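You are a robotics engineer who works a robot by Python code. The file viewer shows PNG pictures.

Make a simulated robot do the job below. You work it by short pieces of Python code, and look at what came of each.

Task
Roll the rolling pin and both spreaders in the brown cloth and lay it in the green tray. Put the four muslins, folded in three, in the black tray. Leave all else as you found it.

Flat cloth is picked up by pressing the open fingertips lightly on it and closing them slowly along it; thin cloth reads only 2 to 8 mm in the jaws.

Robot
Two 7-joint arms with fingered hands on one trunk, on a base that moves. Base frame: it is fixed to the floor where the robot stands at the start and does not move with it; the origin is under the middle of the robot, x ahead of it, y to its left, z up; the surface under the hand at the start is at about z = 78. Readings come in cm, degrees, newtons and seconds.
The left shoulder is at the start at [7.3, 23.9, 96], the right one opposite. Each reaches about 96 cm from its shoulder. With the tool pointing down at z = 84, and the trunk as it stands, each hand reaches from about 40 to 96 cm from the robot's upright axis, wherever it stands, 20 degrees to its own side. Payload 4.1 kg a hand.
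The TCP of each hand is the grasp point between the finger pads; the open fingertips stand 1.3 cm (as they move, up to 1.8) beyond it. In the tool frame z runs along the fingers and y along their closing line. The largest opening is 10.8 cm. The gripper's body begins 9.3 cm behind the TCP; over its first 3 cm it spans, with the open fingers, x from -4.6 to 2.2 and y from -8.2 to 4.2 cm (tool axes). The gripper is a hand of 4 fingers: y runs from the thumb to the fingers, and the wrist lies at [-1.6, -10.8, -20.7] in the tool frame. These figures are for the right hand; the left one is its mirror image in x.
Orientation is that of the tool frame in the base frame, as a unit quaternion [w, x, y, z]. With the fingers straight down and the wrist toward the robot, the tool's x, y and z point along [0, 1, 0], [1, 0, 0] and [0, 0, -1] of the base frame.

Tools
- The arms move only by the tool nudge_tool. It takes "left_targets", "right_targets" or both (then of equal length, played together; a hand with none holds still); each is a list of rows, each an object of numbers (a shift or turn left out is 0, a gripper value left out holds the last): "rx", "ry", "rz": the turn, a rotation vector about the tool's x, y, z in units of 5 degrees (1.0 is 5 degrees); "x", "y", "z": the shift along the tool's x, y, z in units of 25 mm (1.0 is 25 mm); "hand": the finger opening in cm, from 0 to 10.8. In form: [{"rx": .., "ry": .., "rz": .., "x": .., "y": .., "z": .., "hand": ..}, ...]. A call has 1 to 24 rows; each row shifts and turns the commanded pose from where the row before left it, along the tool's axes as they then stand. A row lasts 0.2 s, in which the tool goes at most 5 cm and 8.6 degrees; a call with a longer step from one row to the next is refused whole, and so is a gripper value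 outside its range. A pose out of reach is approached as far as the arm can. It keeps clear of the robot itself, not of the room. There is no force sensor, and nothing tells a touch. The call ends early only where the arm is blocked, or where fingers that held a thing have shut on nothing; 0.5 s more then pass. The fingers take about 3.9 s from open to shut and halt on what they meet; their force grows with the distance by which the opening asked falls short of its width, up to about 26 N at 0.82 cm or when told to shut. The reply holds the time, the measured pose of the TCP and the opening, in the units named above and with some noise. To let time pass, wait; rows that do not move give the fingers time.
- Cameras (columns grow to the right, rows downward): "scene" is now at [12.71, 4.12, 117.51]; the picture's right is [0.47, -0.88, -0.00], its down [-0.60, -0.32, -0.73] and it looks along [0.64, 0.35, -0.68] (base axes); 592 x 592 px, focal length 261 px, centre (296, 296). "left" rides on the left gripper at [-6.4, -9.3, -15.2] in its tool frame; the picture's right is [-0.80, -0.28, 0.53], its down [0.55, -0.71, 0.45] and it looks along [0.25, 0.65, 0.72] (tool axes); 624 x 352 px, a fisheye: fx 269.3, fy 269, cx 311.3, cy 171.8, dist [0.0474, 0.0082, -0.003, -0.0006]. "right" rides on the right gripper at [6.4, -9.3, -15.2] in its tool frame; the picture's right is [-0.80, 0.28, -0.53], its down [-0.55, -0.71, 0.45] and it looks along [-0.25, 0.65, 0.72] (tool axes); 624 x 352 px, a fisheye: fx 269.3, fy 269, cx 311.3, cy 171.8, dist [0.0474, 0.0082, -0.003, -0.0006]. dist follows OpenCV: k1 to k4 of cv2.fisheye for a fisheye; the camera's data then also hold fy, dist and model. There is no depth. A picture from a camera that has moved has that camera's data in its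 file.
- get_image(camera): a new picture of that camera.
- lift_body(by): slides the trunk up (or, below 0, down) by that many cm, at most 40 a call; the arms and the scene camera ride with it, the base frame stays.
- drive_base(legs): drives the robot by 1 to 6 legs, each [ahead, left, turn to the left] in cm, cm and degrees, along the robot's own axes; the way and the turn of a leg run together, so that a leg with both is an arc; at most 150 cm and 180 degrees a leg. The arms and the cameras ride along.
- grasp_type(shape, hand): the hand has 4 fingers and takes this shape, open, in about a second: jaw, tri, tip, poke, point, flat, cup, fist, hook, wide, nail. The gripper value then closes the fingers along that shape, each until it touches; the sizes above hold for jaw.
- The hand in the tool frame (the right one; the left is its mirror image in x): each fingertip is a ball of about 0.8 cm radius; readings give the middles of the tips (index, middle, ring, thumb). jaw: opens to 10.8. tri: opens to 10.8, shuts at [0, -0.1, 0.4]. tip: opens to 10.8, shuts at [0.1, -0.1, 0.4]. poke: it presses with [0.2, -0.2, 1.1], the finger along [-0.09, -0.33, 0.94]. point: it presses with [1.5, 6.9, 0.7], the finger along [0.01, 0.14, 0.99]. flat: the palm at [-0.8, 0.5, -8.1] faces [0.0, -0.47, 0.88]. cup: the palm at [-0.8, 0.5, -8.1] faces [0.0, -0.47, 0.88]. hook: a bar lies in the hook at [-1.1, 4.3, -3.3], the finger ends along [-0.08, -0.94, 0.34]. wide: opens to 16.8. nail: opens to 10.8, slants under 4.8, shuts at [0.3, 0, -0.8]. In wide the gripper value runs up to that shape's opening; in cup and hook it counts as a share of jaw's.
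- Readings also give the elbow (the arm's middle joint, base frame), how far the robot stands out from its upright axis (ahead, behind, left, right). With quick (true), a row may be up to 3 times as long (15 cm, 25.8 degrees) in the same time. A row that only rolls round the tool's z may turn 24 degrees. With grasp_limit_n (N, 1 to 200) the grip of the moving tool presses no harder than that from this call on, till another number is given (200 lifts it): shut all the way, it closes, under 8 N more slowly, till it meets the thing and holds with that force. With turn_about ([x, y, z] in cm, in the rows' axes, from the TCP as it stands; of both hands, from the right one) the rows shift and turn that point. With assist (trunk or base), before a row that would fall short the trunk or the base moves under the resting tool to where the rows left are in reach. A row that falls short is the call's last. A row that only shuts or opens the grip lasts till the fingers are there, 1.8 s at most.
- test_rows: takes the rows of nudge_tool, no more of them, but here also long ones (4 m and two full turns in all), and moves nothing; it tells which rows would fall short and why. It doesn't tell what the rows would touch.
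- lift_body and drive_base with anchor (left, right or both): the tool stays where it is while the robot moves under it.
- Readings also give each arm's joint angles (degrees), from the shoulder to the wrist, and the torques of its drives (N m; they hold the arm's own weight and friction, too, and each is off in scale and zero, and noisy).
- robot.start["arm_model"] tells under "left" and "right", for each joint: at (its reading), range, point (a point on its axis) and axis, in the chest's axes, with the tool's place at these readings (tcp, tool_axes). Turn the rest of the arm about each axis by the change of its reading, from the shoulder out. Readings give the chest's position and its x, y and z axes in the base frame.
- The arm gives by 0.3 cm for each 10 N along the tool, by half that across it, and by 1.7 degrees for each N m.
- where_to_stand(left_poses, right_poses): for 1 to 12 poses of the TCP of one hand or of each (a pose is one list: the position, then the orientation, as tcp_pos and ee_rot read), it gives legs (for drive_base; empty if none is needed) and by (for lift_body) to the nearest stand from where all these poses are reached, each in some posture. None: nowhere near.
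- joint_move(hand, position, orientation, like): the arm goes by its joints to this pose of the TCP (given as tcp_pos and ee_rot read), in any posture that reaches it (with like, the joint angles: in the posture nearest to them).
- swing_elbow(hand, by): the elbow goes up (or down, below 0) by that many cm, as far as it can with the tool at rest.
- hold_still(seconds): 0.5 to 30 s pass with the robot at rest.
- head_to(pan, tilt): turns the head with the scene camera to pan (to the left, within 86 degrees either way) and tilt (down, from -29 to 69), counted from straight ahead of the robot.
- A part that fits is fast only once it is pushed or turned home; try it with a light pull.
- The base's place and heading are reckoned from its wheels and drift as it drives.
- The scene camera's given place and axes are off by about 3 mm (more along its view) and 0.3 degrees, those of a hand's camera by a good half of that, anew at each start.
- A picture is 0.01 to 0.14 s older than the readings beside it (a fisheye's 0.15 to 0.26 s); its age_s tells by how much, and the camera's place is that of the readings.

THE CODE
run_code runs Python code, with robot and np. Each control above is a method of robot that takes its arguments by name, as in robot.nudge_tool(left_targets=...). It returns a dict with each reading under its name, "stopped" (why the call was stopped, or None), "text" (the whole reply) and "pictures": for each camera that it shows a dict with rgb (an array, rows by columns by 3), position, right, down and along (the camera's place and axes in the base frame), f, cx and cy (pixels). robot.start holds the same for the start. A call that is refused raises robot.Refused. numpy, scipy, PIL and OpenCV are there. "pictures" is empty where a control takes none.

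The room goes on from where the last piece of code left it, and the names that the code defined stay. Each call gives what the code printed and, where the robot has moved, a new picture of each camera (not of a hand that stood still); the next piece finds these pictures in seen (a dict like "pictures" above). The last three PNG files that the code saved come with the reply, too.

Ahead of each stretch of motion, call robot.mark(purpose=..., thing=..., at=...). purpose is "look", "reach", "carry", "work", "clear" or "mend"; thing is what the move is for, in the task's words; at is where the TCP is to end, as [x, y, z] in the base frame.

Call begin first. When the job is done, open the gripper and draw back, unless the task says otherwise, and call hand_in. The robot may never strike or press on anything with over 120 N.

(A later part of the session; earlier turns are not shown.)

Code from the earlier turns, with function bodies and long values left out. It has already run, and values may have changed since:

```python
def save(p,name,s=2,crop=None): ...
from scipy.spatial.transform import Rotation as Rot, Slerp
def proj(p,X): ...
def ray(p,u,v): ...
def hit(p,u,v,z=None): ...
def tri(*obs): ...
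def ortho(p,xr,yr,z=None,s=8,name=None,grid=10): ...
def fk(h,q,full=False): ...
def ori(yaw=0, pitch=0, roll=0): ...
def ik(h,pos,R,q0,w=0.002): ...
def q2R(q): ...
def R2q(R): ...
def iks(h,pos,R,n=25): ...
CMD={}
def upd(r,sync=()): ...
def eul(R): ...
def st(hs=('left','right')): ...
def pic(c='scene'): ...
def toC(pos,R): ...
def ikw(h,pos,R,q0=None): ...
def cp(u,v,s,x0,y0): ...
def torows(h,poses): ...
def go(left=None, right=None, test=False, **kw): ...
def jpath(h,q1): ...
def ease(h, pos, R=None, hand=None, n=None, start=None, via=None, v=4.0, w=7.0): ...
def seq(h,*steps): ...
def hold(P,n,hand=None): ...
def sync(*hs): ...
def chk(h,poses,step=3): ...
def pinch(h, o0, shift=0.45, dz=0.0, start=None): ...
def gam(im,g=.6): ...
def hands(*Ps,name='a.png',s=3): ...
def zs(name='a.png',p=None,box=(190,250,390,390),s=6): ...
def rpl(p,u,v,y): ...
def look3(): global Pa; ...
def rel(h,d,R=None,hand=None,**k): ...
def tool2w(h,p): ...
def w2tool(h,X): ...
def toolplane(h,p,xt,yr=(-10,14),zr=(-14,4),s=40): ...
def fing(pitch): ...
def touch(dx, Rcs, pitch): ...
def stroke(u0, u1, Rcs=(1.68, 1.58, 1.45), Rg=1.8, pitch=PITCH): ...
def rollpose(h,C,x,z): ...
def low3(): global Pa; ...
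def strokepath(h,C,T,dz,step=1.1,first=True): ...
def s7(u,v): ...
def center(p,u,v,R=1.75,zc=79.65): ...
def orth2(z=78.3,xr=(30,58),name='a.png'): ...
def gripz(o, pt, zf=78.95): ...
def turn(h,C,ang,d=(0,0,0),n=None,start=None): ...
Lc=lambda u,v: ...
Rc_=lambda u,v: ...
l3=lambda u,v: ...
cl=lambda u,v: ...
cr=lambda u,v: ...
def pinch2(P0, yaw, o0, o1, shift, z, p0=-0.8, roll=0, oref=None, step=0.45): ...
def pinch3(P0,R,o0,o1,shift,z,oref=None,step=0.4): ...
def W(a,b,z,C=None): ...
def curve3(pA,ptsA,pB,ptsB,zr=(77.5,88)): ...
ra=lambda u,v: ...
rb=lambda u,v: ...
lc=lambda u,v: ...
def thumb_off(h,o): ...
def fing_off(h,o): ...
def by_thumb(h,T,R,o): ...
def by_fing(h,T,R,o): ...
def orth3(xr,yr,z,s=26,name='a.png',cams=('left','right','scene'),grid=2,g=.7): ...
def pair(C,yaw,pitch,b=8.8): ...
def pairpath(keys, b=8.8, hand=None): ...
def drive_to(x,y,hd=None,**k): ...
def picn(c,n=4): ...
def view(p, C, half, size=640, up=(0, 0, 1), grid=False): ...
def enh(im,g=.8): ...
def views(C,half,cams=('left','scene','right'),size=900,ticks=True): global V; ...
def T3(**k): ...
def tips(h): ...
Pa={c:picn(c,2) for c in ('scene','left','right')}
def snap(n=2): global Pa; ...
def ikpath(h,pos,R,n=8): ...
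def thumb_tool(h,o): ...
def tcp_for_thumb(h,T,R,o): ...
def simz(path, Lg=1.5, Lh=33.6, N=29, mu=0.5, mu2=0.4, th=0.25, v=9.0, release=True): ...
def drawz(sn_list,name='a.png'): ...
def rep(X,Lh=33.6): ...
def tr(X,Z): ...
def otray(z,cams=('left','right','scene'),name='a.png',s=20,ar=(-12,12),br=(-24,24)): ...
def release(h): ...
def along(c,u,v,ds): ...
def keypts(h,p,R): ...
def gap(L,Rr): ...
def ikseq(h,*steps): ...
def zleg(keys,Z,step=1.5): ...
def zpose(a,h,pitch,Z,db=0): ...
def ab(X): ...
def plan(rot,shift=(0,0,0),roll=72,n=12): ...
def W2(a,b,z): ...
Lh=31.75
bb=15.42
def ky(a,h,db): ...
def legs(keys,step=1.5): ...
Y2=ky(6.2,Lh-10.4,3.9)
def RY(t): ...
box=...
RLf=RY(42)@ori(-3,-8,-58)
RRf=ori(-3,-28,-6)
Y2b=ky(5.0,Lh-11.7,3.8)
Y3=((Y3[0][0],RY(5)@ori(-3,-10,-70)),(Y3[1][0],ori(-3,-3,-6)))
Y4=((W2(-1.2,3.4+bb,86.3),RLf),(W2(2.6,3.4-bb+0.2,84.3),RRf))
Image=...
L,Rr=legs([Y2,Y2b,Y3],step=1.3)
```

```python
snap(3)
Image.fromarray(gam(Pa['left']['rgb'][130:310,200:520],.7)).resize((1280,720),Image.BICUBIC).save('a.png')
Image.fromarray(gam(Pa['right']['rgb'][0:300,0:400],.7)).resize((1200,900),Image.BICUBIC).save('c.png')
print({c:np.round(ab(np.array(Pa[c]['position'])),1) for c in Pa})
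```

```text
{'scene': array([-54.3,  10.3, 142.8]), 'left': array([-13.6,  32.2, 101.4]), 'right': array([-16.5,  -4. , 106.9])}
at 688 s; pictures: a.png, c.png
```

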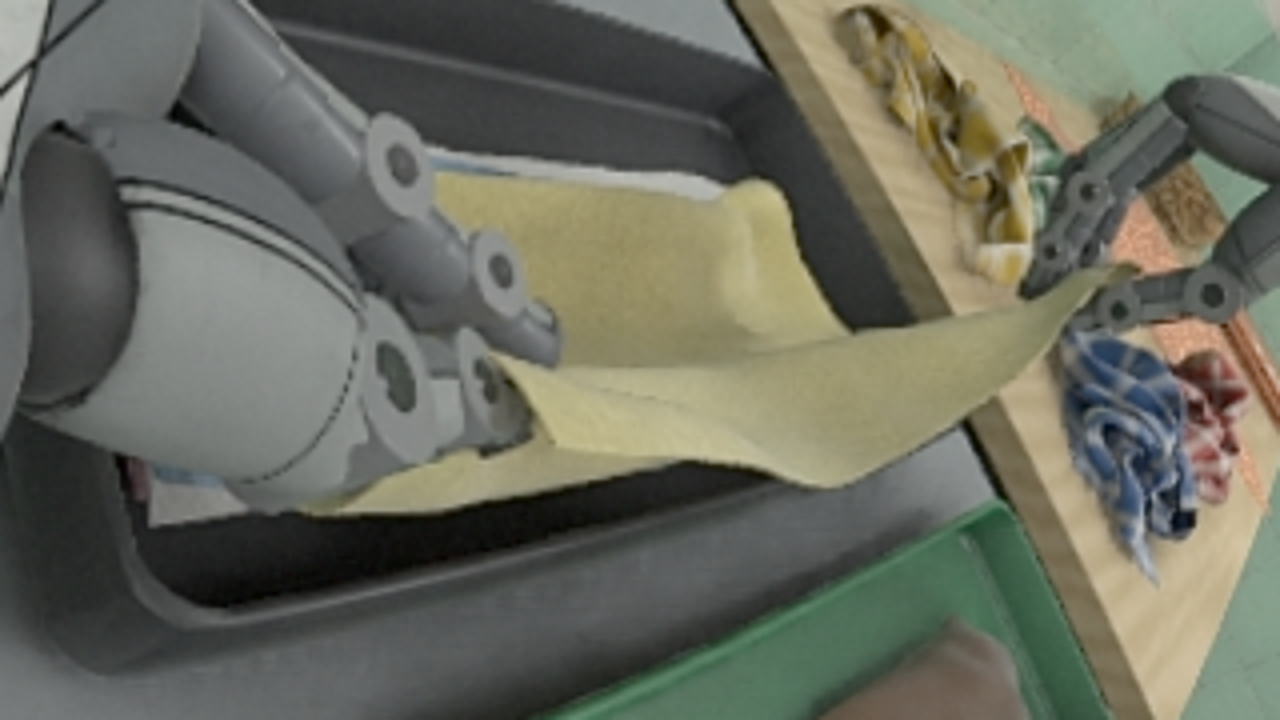

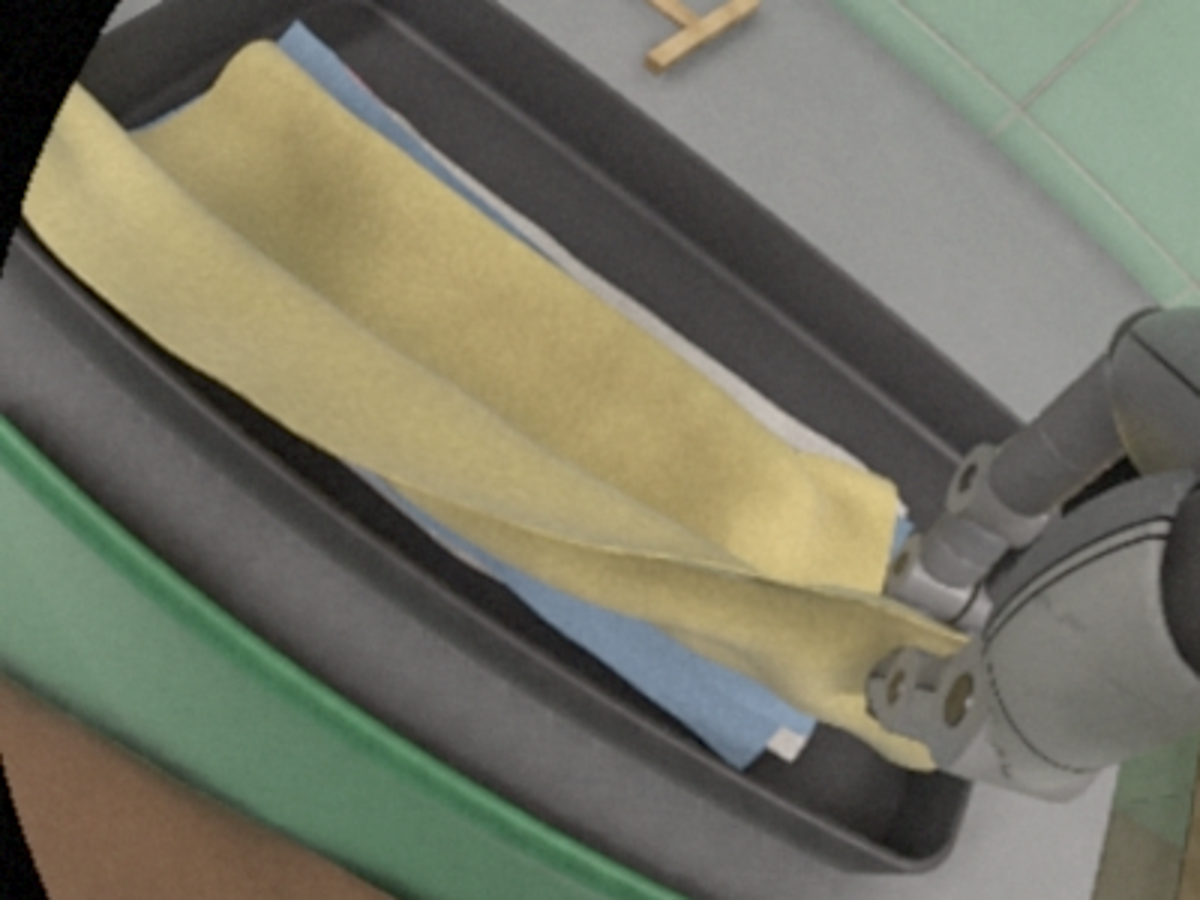

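```python
import itertools
hb=box[[4,5,6,7,8,9,10,11,12,13,14]]
def rimclear(p,R,op=0):
    B=hb.copy(); 
    B[4:,1]+=op/2*np.clip((B[4:,2]+8.5)/8.5,0,1)
    Q=ab(p+B@R.T); pts=np.vstack([np.linspace(a,b,60) for a,b in itertools.combinations(Q,2)])
    m=(pts[:,1]>22.0)&(pts[:,1]<23.4)
    return (round(pts[m,2].min(),1) if m.any() else None), Q[:,2].min()
for roll in (-66,-58,-50,-42):
    for th in (35,45,55):
        R=RY(th)@ori(-3,-8,roll); print(roll,th,rimclear(W2(-2.5,18.6,87.3),R), (R[:,1]).round(2))
```

```text
-66 35 (np.float64(82.7), np.float64(82.3)) [ 0.77 -0.17 -0.61]
-66 45 (np.float64(82.4), np.float64(81.7)) [ 0.65 -0.16 -0.74]
-66 55 (np.float64(82.3), np.float64(81.4)) [ 0.51 -0.15 -0.84]
-58 35 (np.float64(83.3), np.float64(83.1)) [ 0.76 -0.16 -0.63]
-58 45 (np.float64(82.9), np.float64(82.4)) [ 0.64 -0.15 -0.75]
-58 55 (np.float64(82.7), np.float64(81.9)) [ 0.5  -0.14 -0.85]
-50 35 (np.float64(83.8), np.float64(83.8)) [ 0.75 -0.15 -0.64]
-50 45 (np.float64(83.5), np.float64(83.1)) [ 0.63 -0.14 -0.76]
-50 55 (np.float64(83.2), np.float64(82.5)) [ 0.49 -0.13 -0.86]
-42 35 (np.float64(84.3), np.float64(84.3)) [ 0.75 -0.13 -0.65]
-42 45 (np.float64(84.0), np.float64(83.8)) [ 0.62 -0.13 -0.77]
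-42 55 (np.float64(83.6), np.float64(83.0)) [ 0.48 -0.12 -0.87]
at 688 s; pictures: none, as the robot has not moved
```

```python
Y3b=((W2(-7.8,18.8,88.1),RY(12)@ori(-3,-9,-66)),(W2(-7.6,-12.0,90.6),ori(-3,-7,-6)))
Y4=((W2(-2.5,18.6,87.3),RY(40)@ori(-3,-8,-52)),(W2(2.2,-11.8,84.6),ori(-3,-28,-6)))
L,Rr=legs([Y3,Y3b,Y4],step=1.0)
for (p,R,_),(p2,_,_) in zip(L,Rr): print(ab(p),rimclear(p,R),round(np.linalg.norm(p-p2),1))
r=go(L,Rr,test=True)
chk('left',L,4); chk('right',Rr,4)
```

```text
[-7.9 18.9 88.6] (np.float64(85.1), np.float64(84.9)) 30.9
[-7.8 18.8 88.1] (np.float64(84.6), np.float64(84.5)) 30.9
[-7.3 18.8 88. ] (np.float64(84.4), np.float64(84.4)) 30.8
[-6.8 18.8 88. ] (np.float64(84.3), np.float64(84.3)) 30.8
[-6.4 18.7 87.9] (np.float64(84.2), np.float64(84.2)) 30.7
[-5.9 18.7 87.8] (np.float64(84.1), np.float64(84.1)) 30.7
[-5.4 18.7 87.7] (np.float64(84.0), np.float64(84.0)) 30.7
[-4.9 18.7 87.7] (np.float64(83.9), np.float64(83.9)) 30.7
[-4.4 18.7 87.6] (np.float64(83.8), np.float64(83.8)) 30.7
[-3.9 18.7 87.5] (np.float64(83.7), np.float64(83.6)) 30.7
[-3.5 18.6 87.4] (np.float64(83.6), np.float64(83.5)) 30.8
[-3.  18.6 87.4] (np.float64(83.5), np.float64(83.4)) 30.8
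[-2.5 18.6 87.3] (np.float64(83.5), np.float64(83.3)) 30.9
every row is in reach
left fingertips at the last pose, as now bent (base frame): [[60.1, -40.7, 87.6], [58.9, -39.3, 86.3], [58.2, -37.8, 85.6], [59.1, -39.8, 87.6]]
right fingertips at the last pose, as now bent (base frame): [[63.3, -69.3, 83.6], [63.0, -71.0, 84.0], [62.8, -72.7, 84.7], [62.2, -69.7, 84.6]]
left [ 54. -39.  89.] [55.0, 62.0, -83.0, 109.0, 108.0, 1.0, 48.0] 0.0 [ 31.   5. 115.]
left [ 56. -39.  88.] [62.0, 59.0, -86.0, 104.0, 111.0, -10.0, 56.0] 0.0 [ 34.   3. 117.]
left [ 58. -39.  88.] [65.0, 55.0, -83.0, 95.0, 118.0, -26.0, 56.0] 0.0 [ 36.   1. 117.]
left [ 60. -39.  87.] [68.0, 50.0, -82.0, 84.0, 124.0, -42.0, 56.0] 0.0 [ 38.  -3. 117.]
right [ 53. -70.  91.] [49.0, 55.0, -61.0, 123.0, 36.0, -86.0, 72.0] 0.0 [ 24. -96. 110.]
right [ 56. -70.  89.] [52.0, 51.0, -61.0, 112.0, 45.0, -85.0, 66.0] 0.0 [ 27. -94. 110.]
right [ 59. -70.  87.] [56.0, 45.0, -61.0, 97.0, 53.0, -85.0, 58.0] 0.0 [ 30. -91. 110.]
right [ 63. -70.  85.] [60.0, 38.0, -62.0, 79.0, 60.0, -84.0, 49.0] 0.0 [ 33. -86. 110.]
at 688 s; pictures: scene
```

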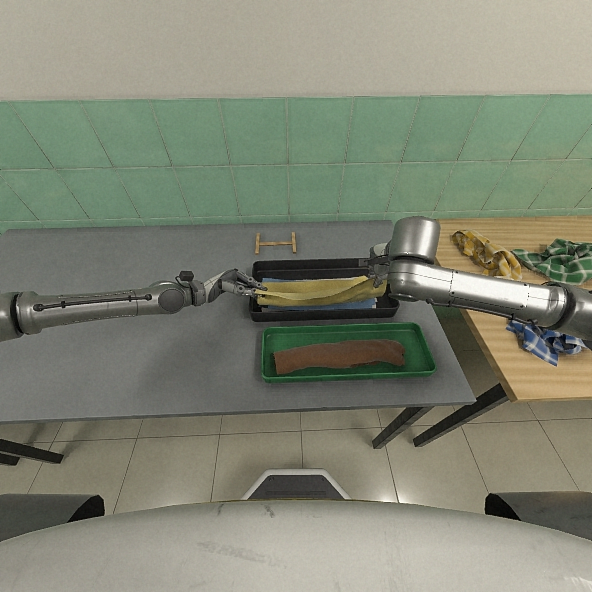

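```python
robot.mark(purpose='work',thing='yellow muslin',at=[float(v) for v in Y4[0][0]])
r=go(L,Rr)
st()
snap(2); otray(82,cams=('scene','right','left'))
Image.fromarray(Pa['scene']['rgb'][190:400,200:440]).resize((1200,1050),Image.BICUBIC).save('b.png')
```

```text
t 691.6 base [-5.93, -43.87, -3.8] chest [-5.24, -44.12, 122.23]
left [59.54, -39.51, 87.27] [ 36.3 -61.5 -37.1] open 0.0 err [-0.04 -0.12 -0.03] q [70.0, 50.0, -85.0, 85.0, 125.0, -40.0, 56.0] elb [37.9, -2.6, 118.0]
right [62.68, -69.96, 84.59] [ -3.1 -28.   -5.9] open 0.08 err [ 0.    0.04 -0.01] q [60.0, 39.0, -62.0, 80.0, 60.0, -85.0, 50.0] elb [32.7, -86.4, 110.4]
at 692 s; pictures: scene, right, left, a.png, b.png
```

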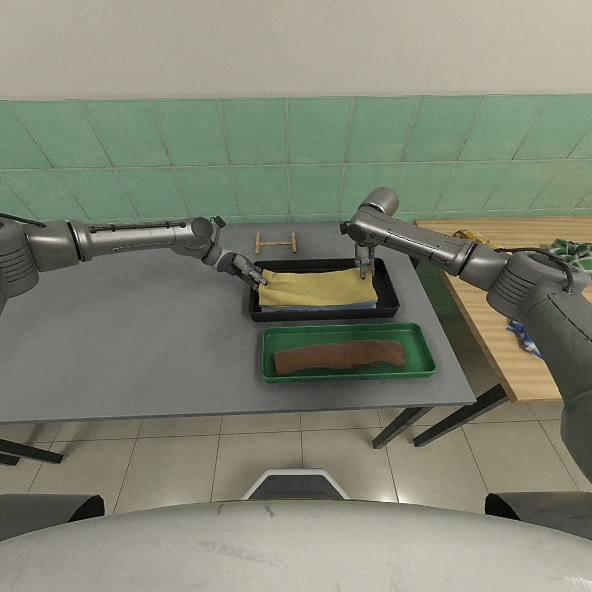

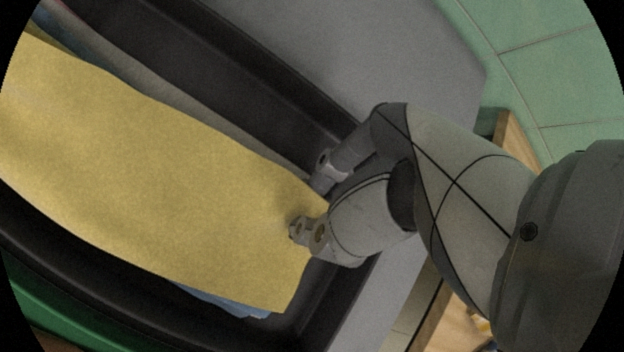

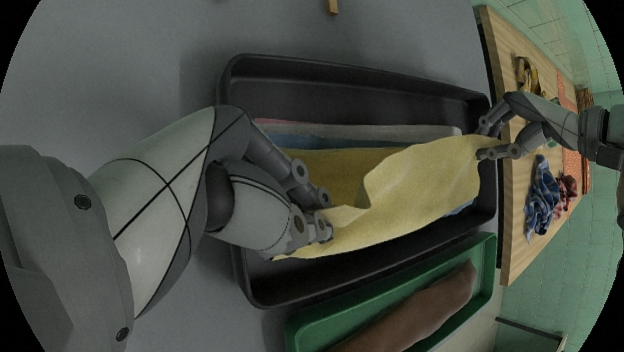

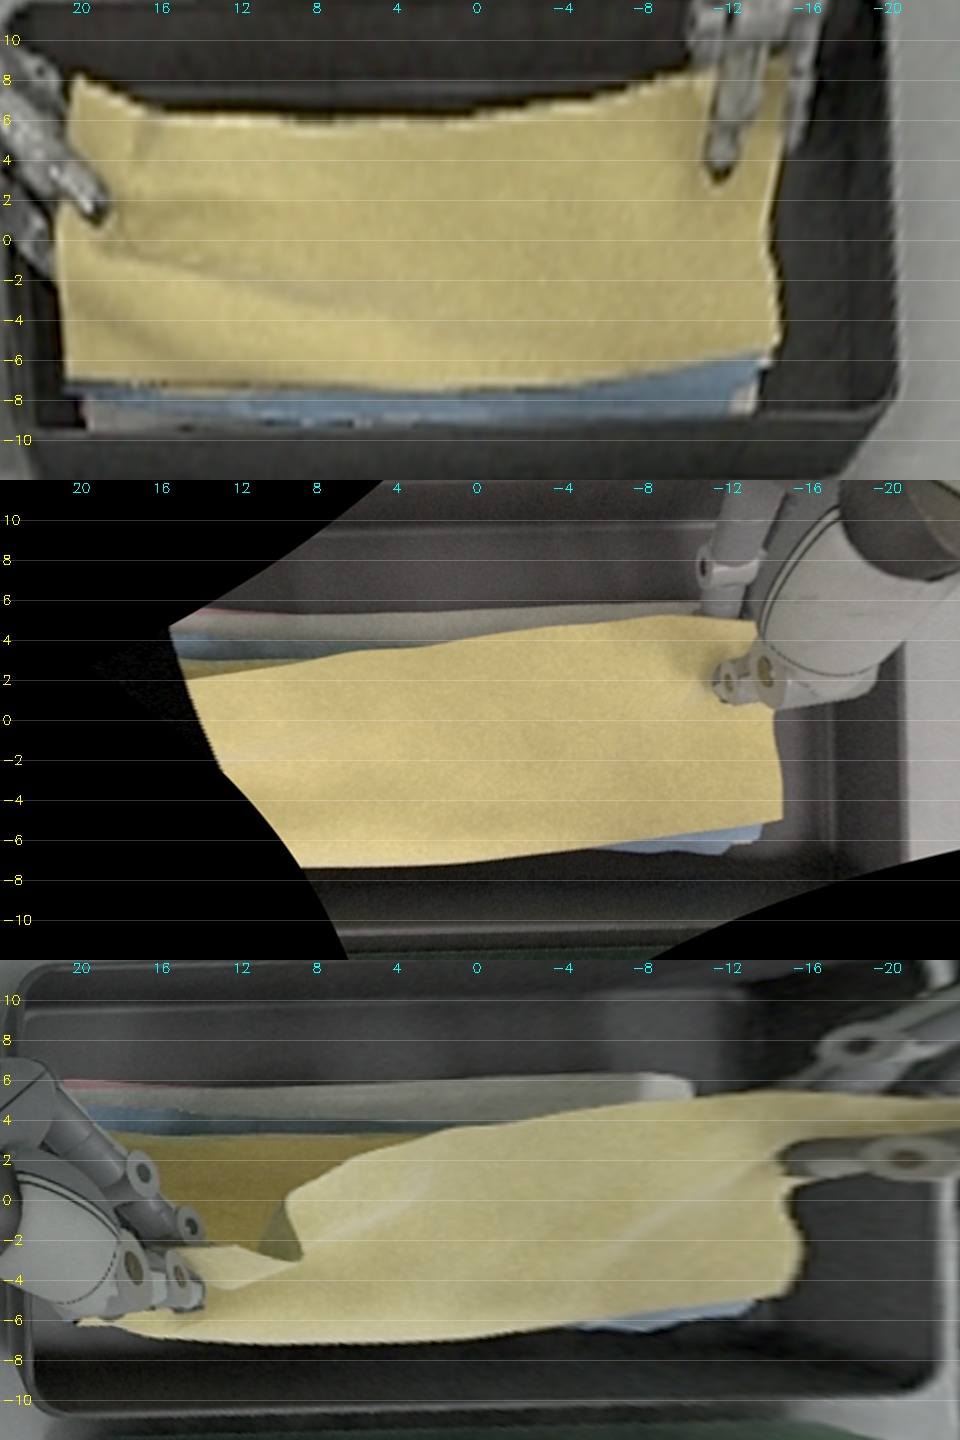

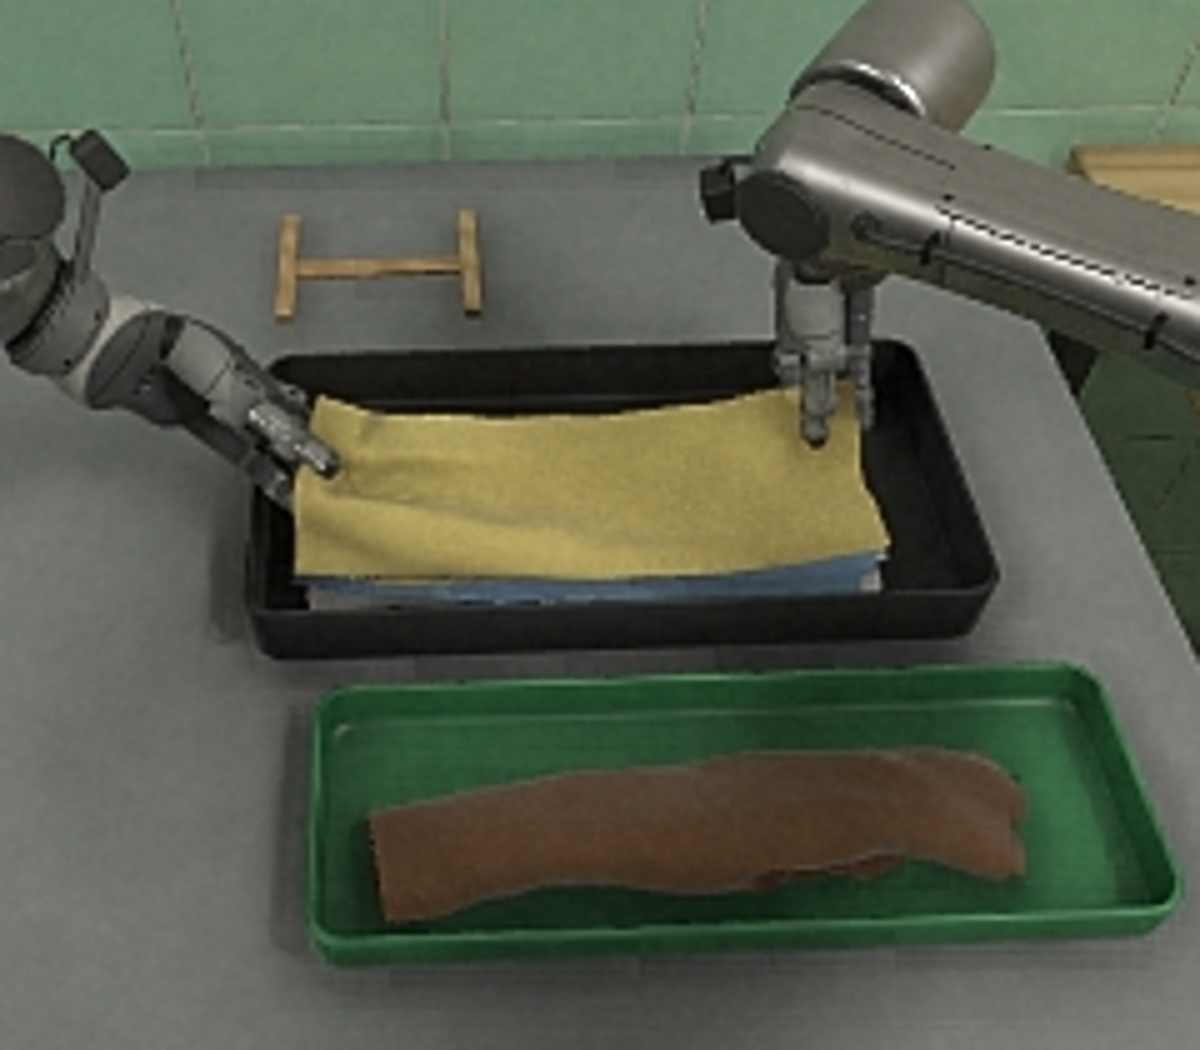

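```python
pL,RL_=CMD['left']
def dW(a,b,z): return W2(a,b,z)-W2(0,0,0)
offs=[(0.1,0,0.3,1.5),(0.25,0.1,0.6,2.1),(0.5,0.3,0.9,2.7),(0.9,0.8,1.2,3.2),(1.5,1.6,1.6,None),(2.2,2.7,2.2,None),(2.9,4.0,3.0,None),(3.4,5.3,3.9,None),(3.7,6.3,4.8,None)]
L=[(pL+dW(*o[:3]),RL_,o[3]) for o in offs]
op=0
for p,R,o in L:
    op=o or op; print(ab(p),op,rimclear(p,R,op))
Rr=release('right'); print(len(L),len(Rr))
robot.mark(purpose='clear',thing='yellow muslin',at=[float(v) for v in L[-1][0]])
r=go(L,Rr)
st()
snap(2); otray(82,cams=('scene','right','left'))
Image.fromarray(Pa['scene']['rgb'][190:400,200:440]).resize((1200,1050),Image.BICUBIC).save('b.png')
```

```text
[-2.4 18.6 87.6] 1.5 (np.float64(83.5), np.float64(83.4))
[-2.2 18.7 87.9] 2.1 (np.float64(83.7), np.float64(83.7))
[-2.  18.9 88.2] 2.7 (np.float64(83.8), np.float64(83.8))
[-1.6 19.4 88.5] 3.2 (np.float64(84.0), np.float64(84.0))
[-1.  20.2 88.9] 3.2 (np.float64(84.4), np.float64(84.4))
[-0.3 21.3 89.5] 3.2 (np.float64(85.1), np.float64(85.0))
[ 0.4 22.6 90.3] 3.2 (np.float64(86.5), np.float64(85.8))
[ 0.9 23.9 91.2] 3.2 (None, np.float64(86.7))
[ 1.2 24.9 92.1] 3.2 (None, np.float64(87.6))
9 9
t 694.0 base [-5.93, -43.87, -3.8] chest [-5.23, -44.08, 122.21]
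left [63.55, -33.34, 92.09] [ 36.5 -61.7 -37.2] open 2.89 err [-0.05 -0.04 -0.01] q [70.0, 53.0, -77.0, 77.0, 129.0, -52.0, 50.0] elb [37.1, -1.0, 119.3]
right [63.57, -69.93, 89.47] [ -3.3 -28.   -5.9] open 4.08 err [-0.01  0.07 -0.13] q [64.0, 40.0, -61.0, 81.0, 63.0, -88.0, 50.0] elb [33.6, -86.6, 113.1]
at 694 s; pictures: scene, right, left, a.png, b.png
```

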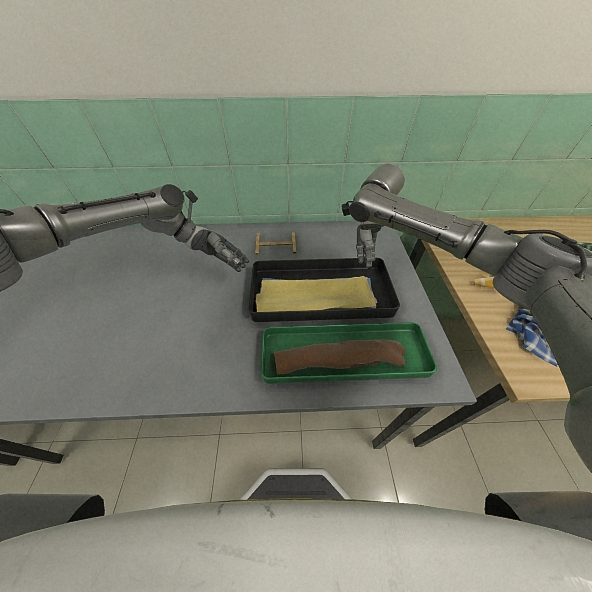

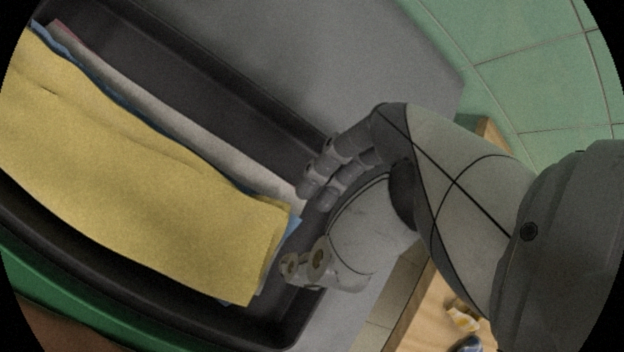

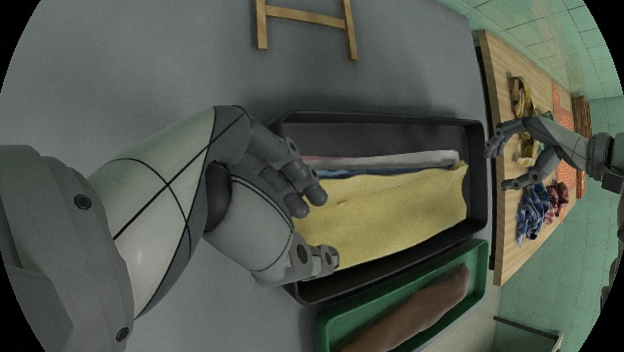

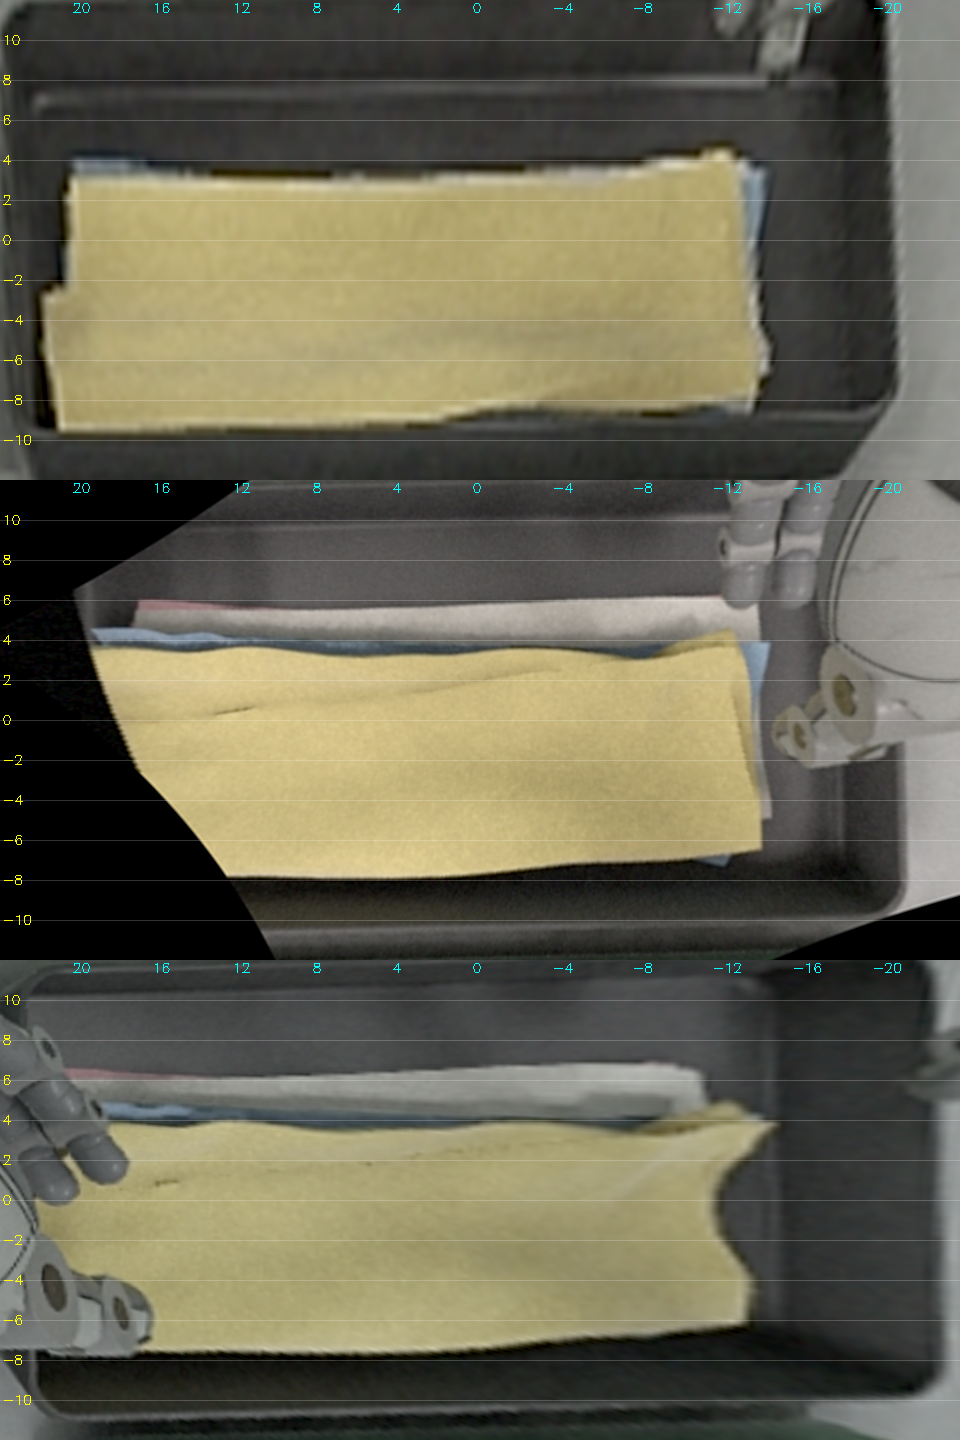

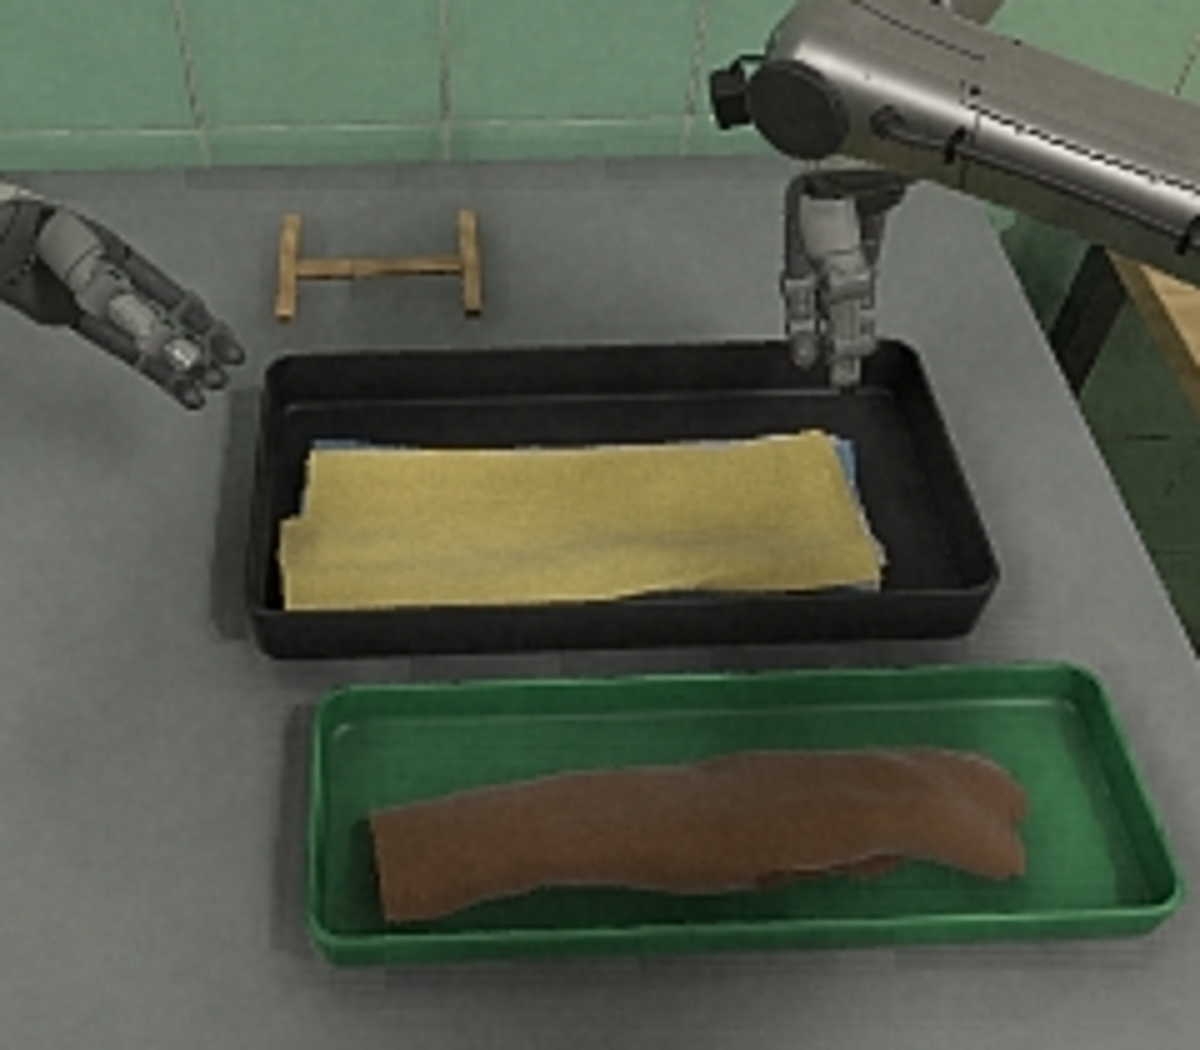

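```python
snap(4)
views(W2(-2,14,81.8),10)
print({c:np.round(ab(np.array(Pa[c]['position'])),1) for c in Pa})
```

```text
{'scene': array([-54.2,  10.3, 142.8]), 'left': array([  5.4,  33.8, 108.4]), 'right': array([  2. ,  -3.4, 106.4])}
at 694 s; pictures: a.png, b.png, c.png
```

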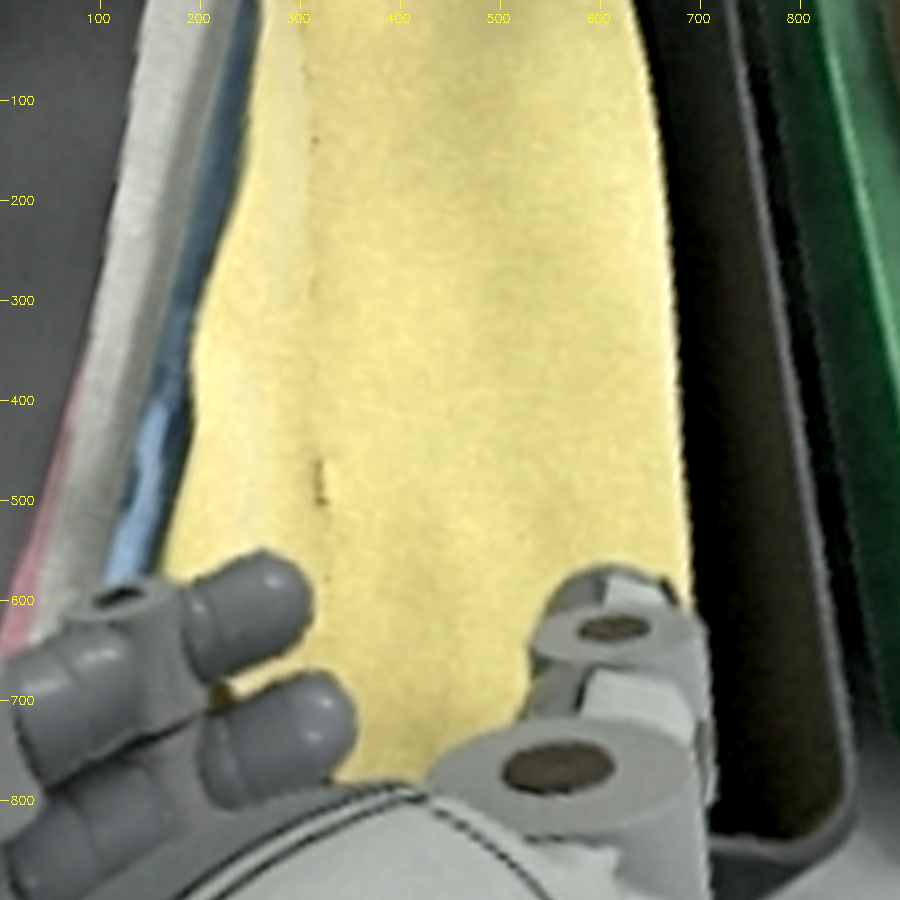

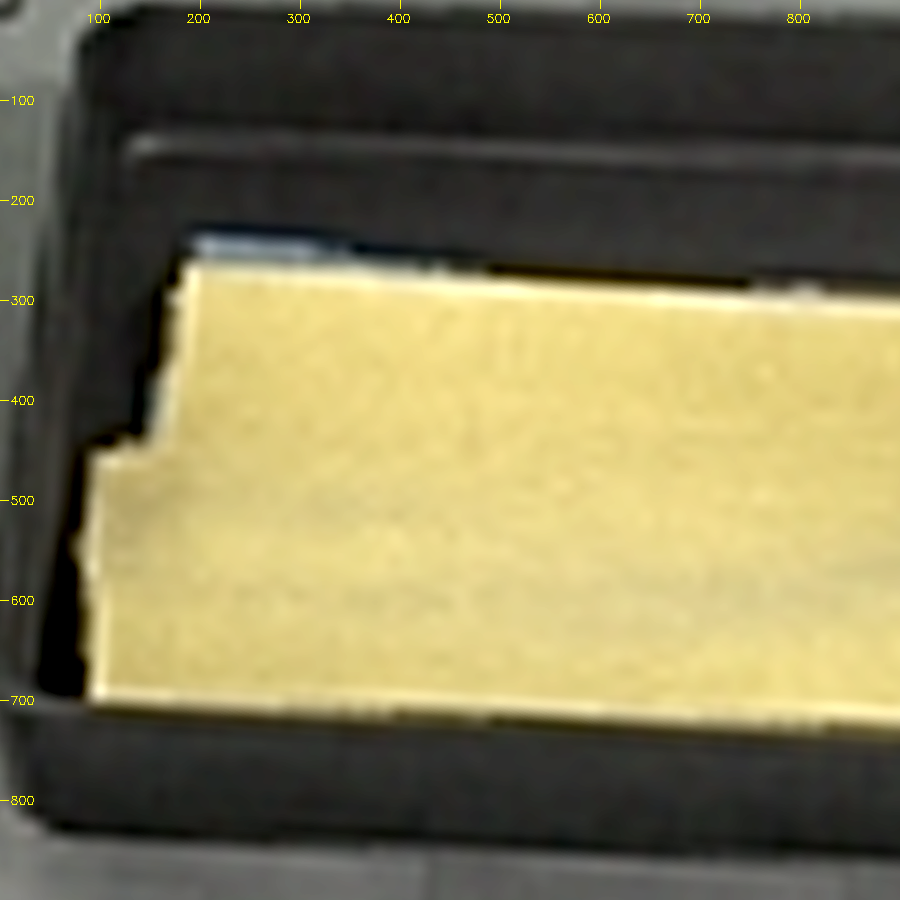

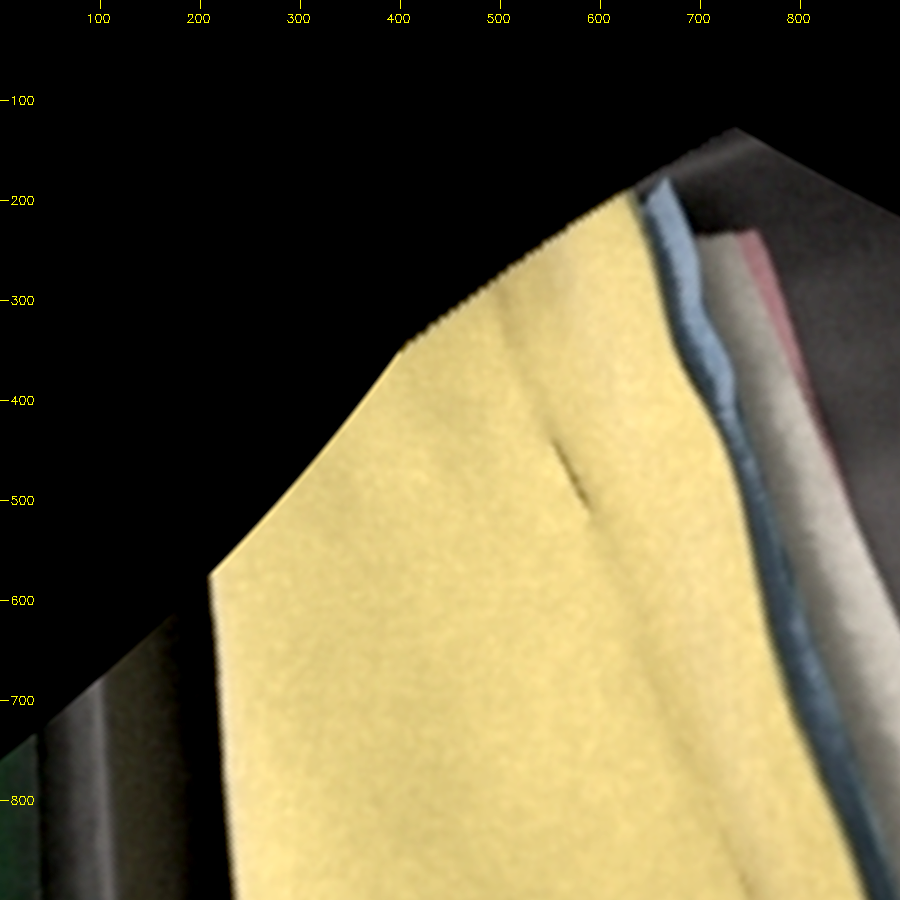

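```python
for k in (dict(l=(322,505),r=(554,438)),dict(l=(320,462),r=(589,508))):
    X,e=T3(**k); print('dash',ab(X),e)
for z in (79,80,81,82): print('corner z',z,ab(hit(V['scene'],92,453,z)), 'near',ab(hit(V['scene'],92,700,z)), 'far',ab(hit(V['scene'],185,265,z)))
for z in (79,80,81,82):
    print(z,'near edge left',ab(hit(V['left'],690,560,z)),'right',ab(hit(V['right'],213,580,z)),'far l',ab(hit(V['left'],165,570,z)),'far r',ab(hit(V['right'],635,195,z)))
    print('   edge r',[ab(hit(V['right'],u,v,z))[:2].tolist() for u,v in((497,280),(554,438),(660,690),(745,880))])
views(W2(-1,-9,81.8),10)
```

```text
dash [ 0.3 14.8 79.8] [0.11, 0.11]
dash [ 0.4 13.1 79.1] [0.03, 0.03]
corner z 79 [-0.2 22.5 79. ] near [-7.3 21.5 79. ] far [ 5.9 21.  79. ]
corner z 80 [-1.1 22.3 80. ] near [-8.1 21.4 80. ] far [ 5.  20.8 80. ]
corner z 81 [-1.9 22.1 81. ] near [-8.8 21.2 81. ] far [ 4.  20.6 81. ]
corner z 82 [-2.8 21.9 82. ] near [-9.5 21.  82. ] far [ 3.1 20.5 82. ]
79 near edge left [-9.  13.8 79. ] right [-8.9 14.4 79. ] far l [ 3.6 16.6 79. ] far r [ 3.9 22.  79. ]
   edge r [[-0.2, 20.7], [0.1, 15.4], [0.8, 8.3], [1.4, 4.1]]
80 near edge left [-8.6 14.5 80. ] right [-8.5 13.8 80. ] far l [ 3.6 17.2 80. ] far r [ 3.9 21.1 80. ]
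   edge r [[-0.1, 19.9], [0.2, 14.7], [0.9, 7.9], [1.4, 3.8]]
81 near edge left [-8.1 15.2 81. ] right [-8.2 13.1 81. ] far l [ 3.7 17.8 81. ] far r [ 3.8 20.2 81. ]
   edge r [[-0.1, 19.0], [0.2, 14.0], [0.9, 7.5], [1.4, 3.5]]
82 near edge left [-7.6 15.9 82. ] right [-7.8 12.5 82. ] far l [ 3.8 18.4 82. ] far r [ 3.7 19.2 82. ]
   edge r [[0.0, 18.1], [0.3, 13.3], [1.0, 7.1], [1.4, 3.3]]
at 694 s; pictures: a.png, b.png, c.png
```

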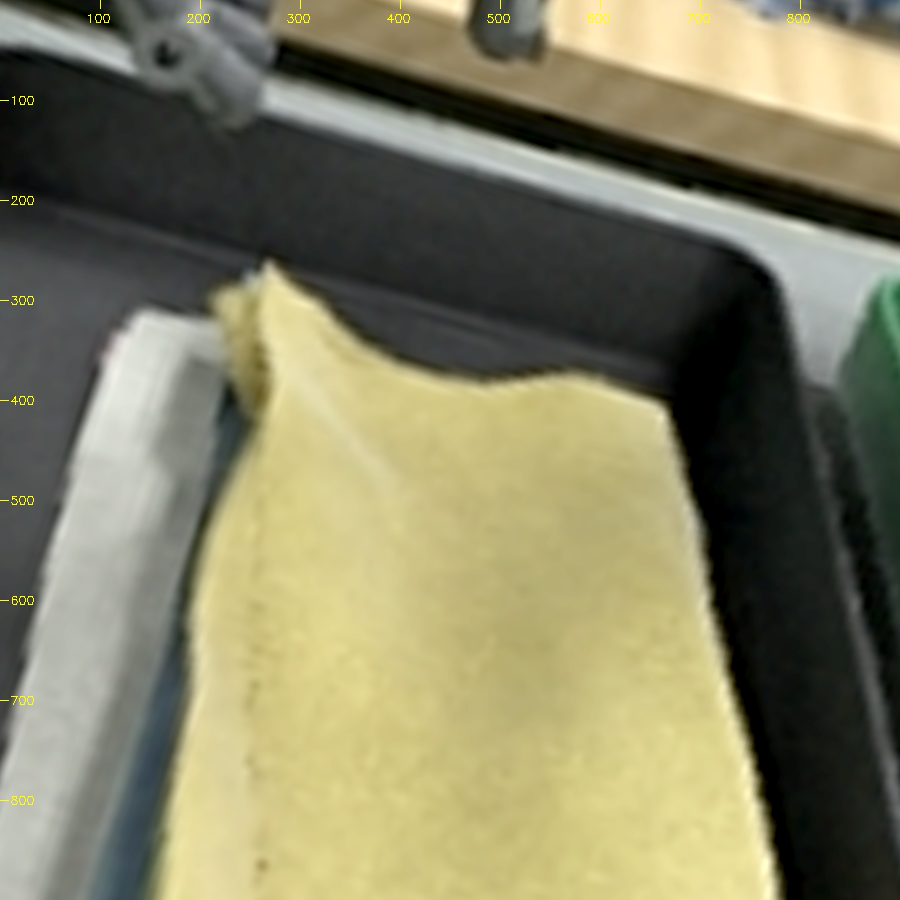

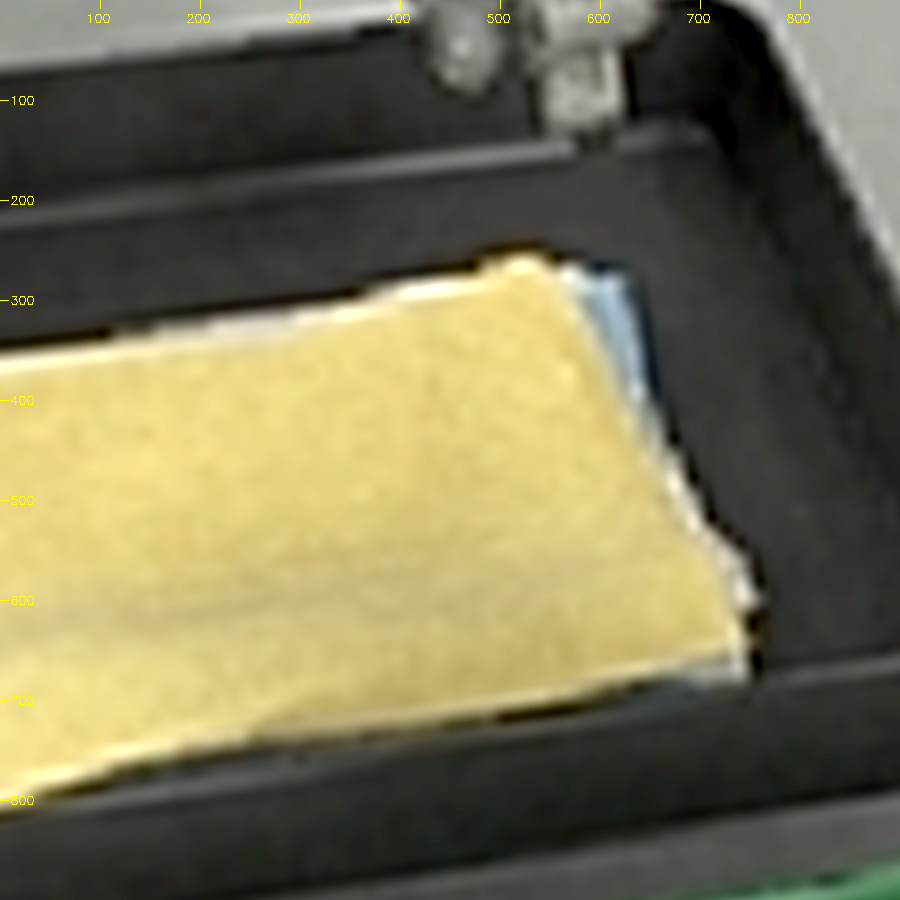

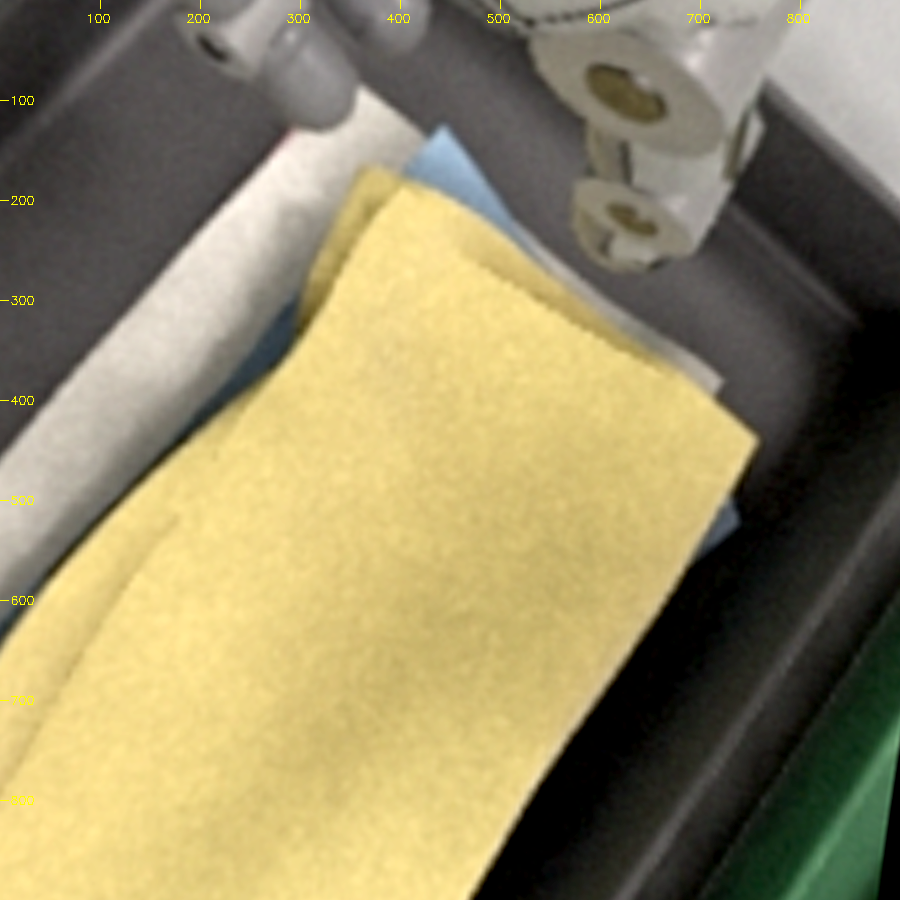

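```python
p0=robot.start['pictures']['scene']
Image.fromarray(p0['rgb']).resize((1184,1184),Image.BICUBIC).save('a.png')
# stereo of the two hand cameras on the stack's outline
snap(4)
otray(80,cams=('right','left'),name='b.png',s=24,br=(-18,26))
```

```text
at 694 s; pictures: a.png, b.png
```

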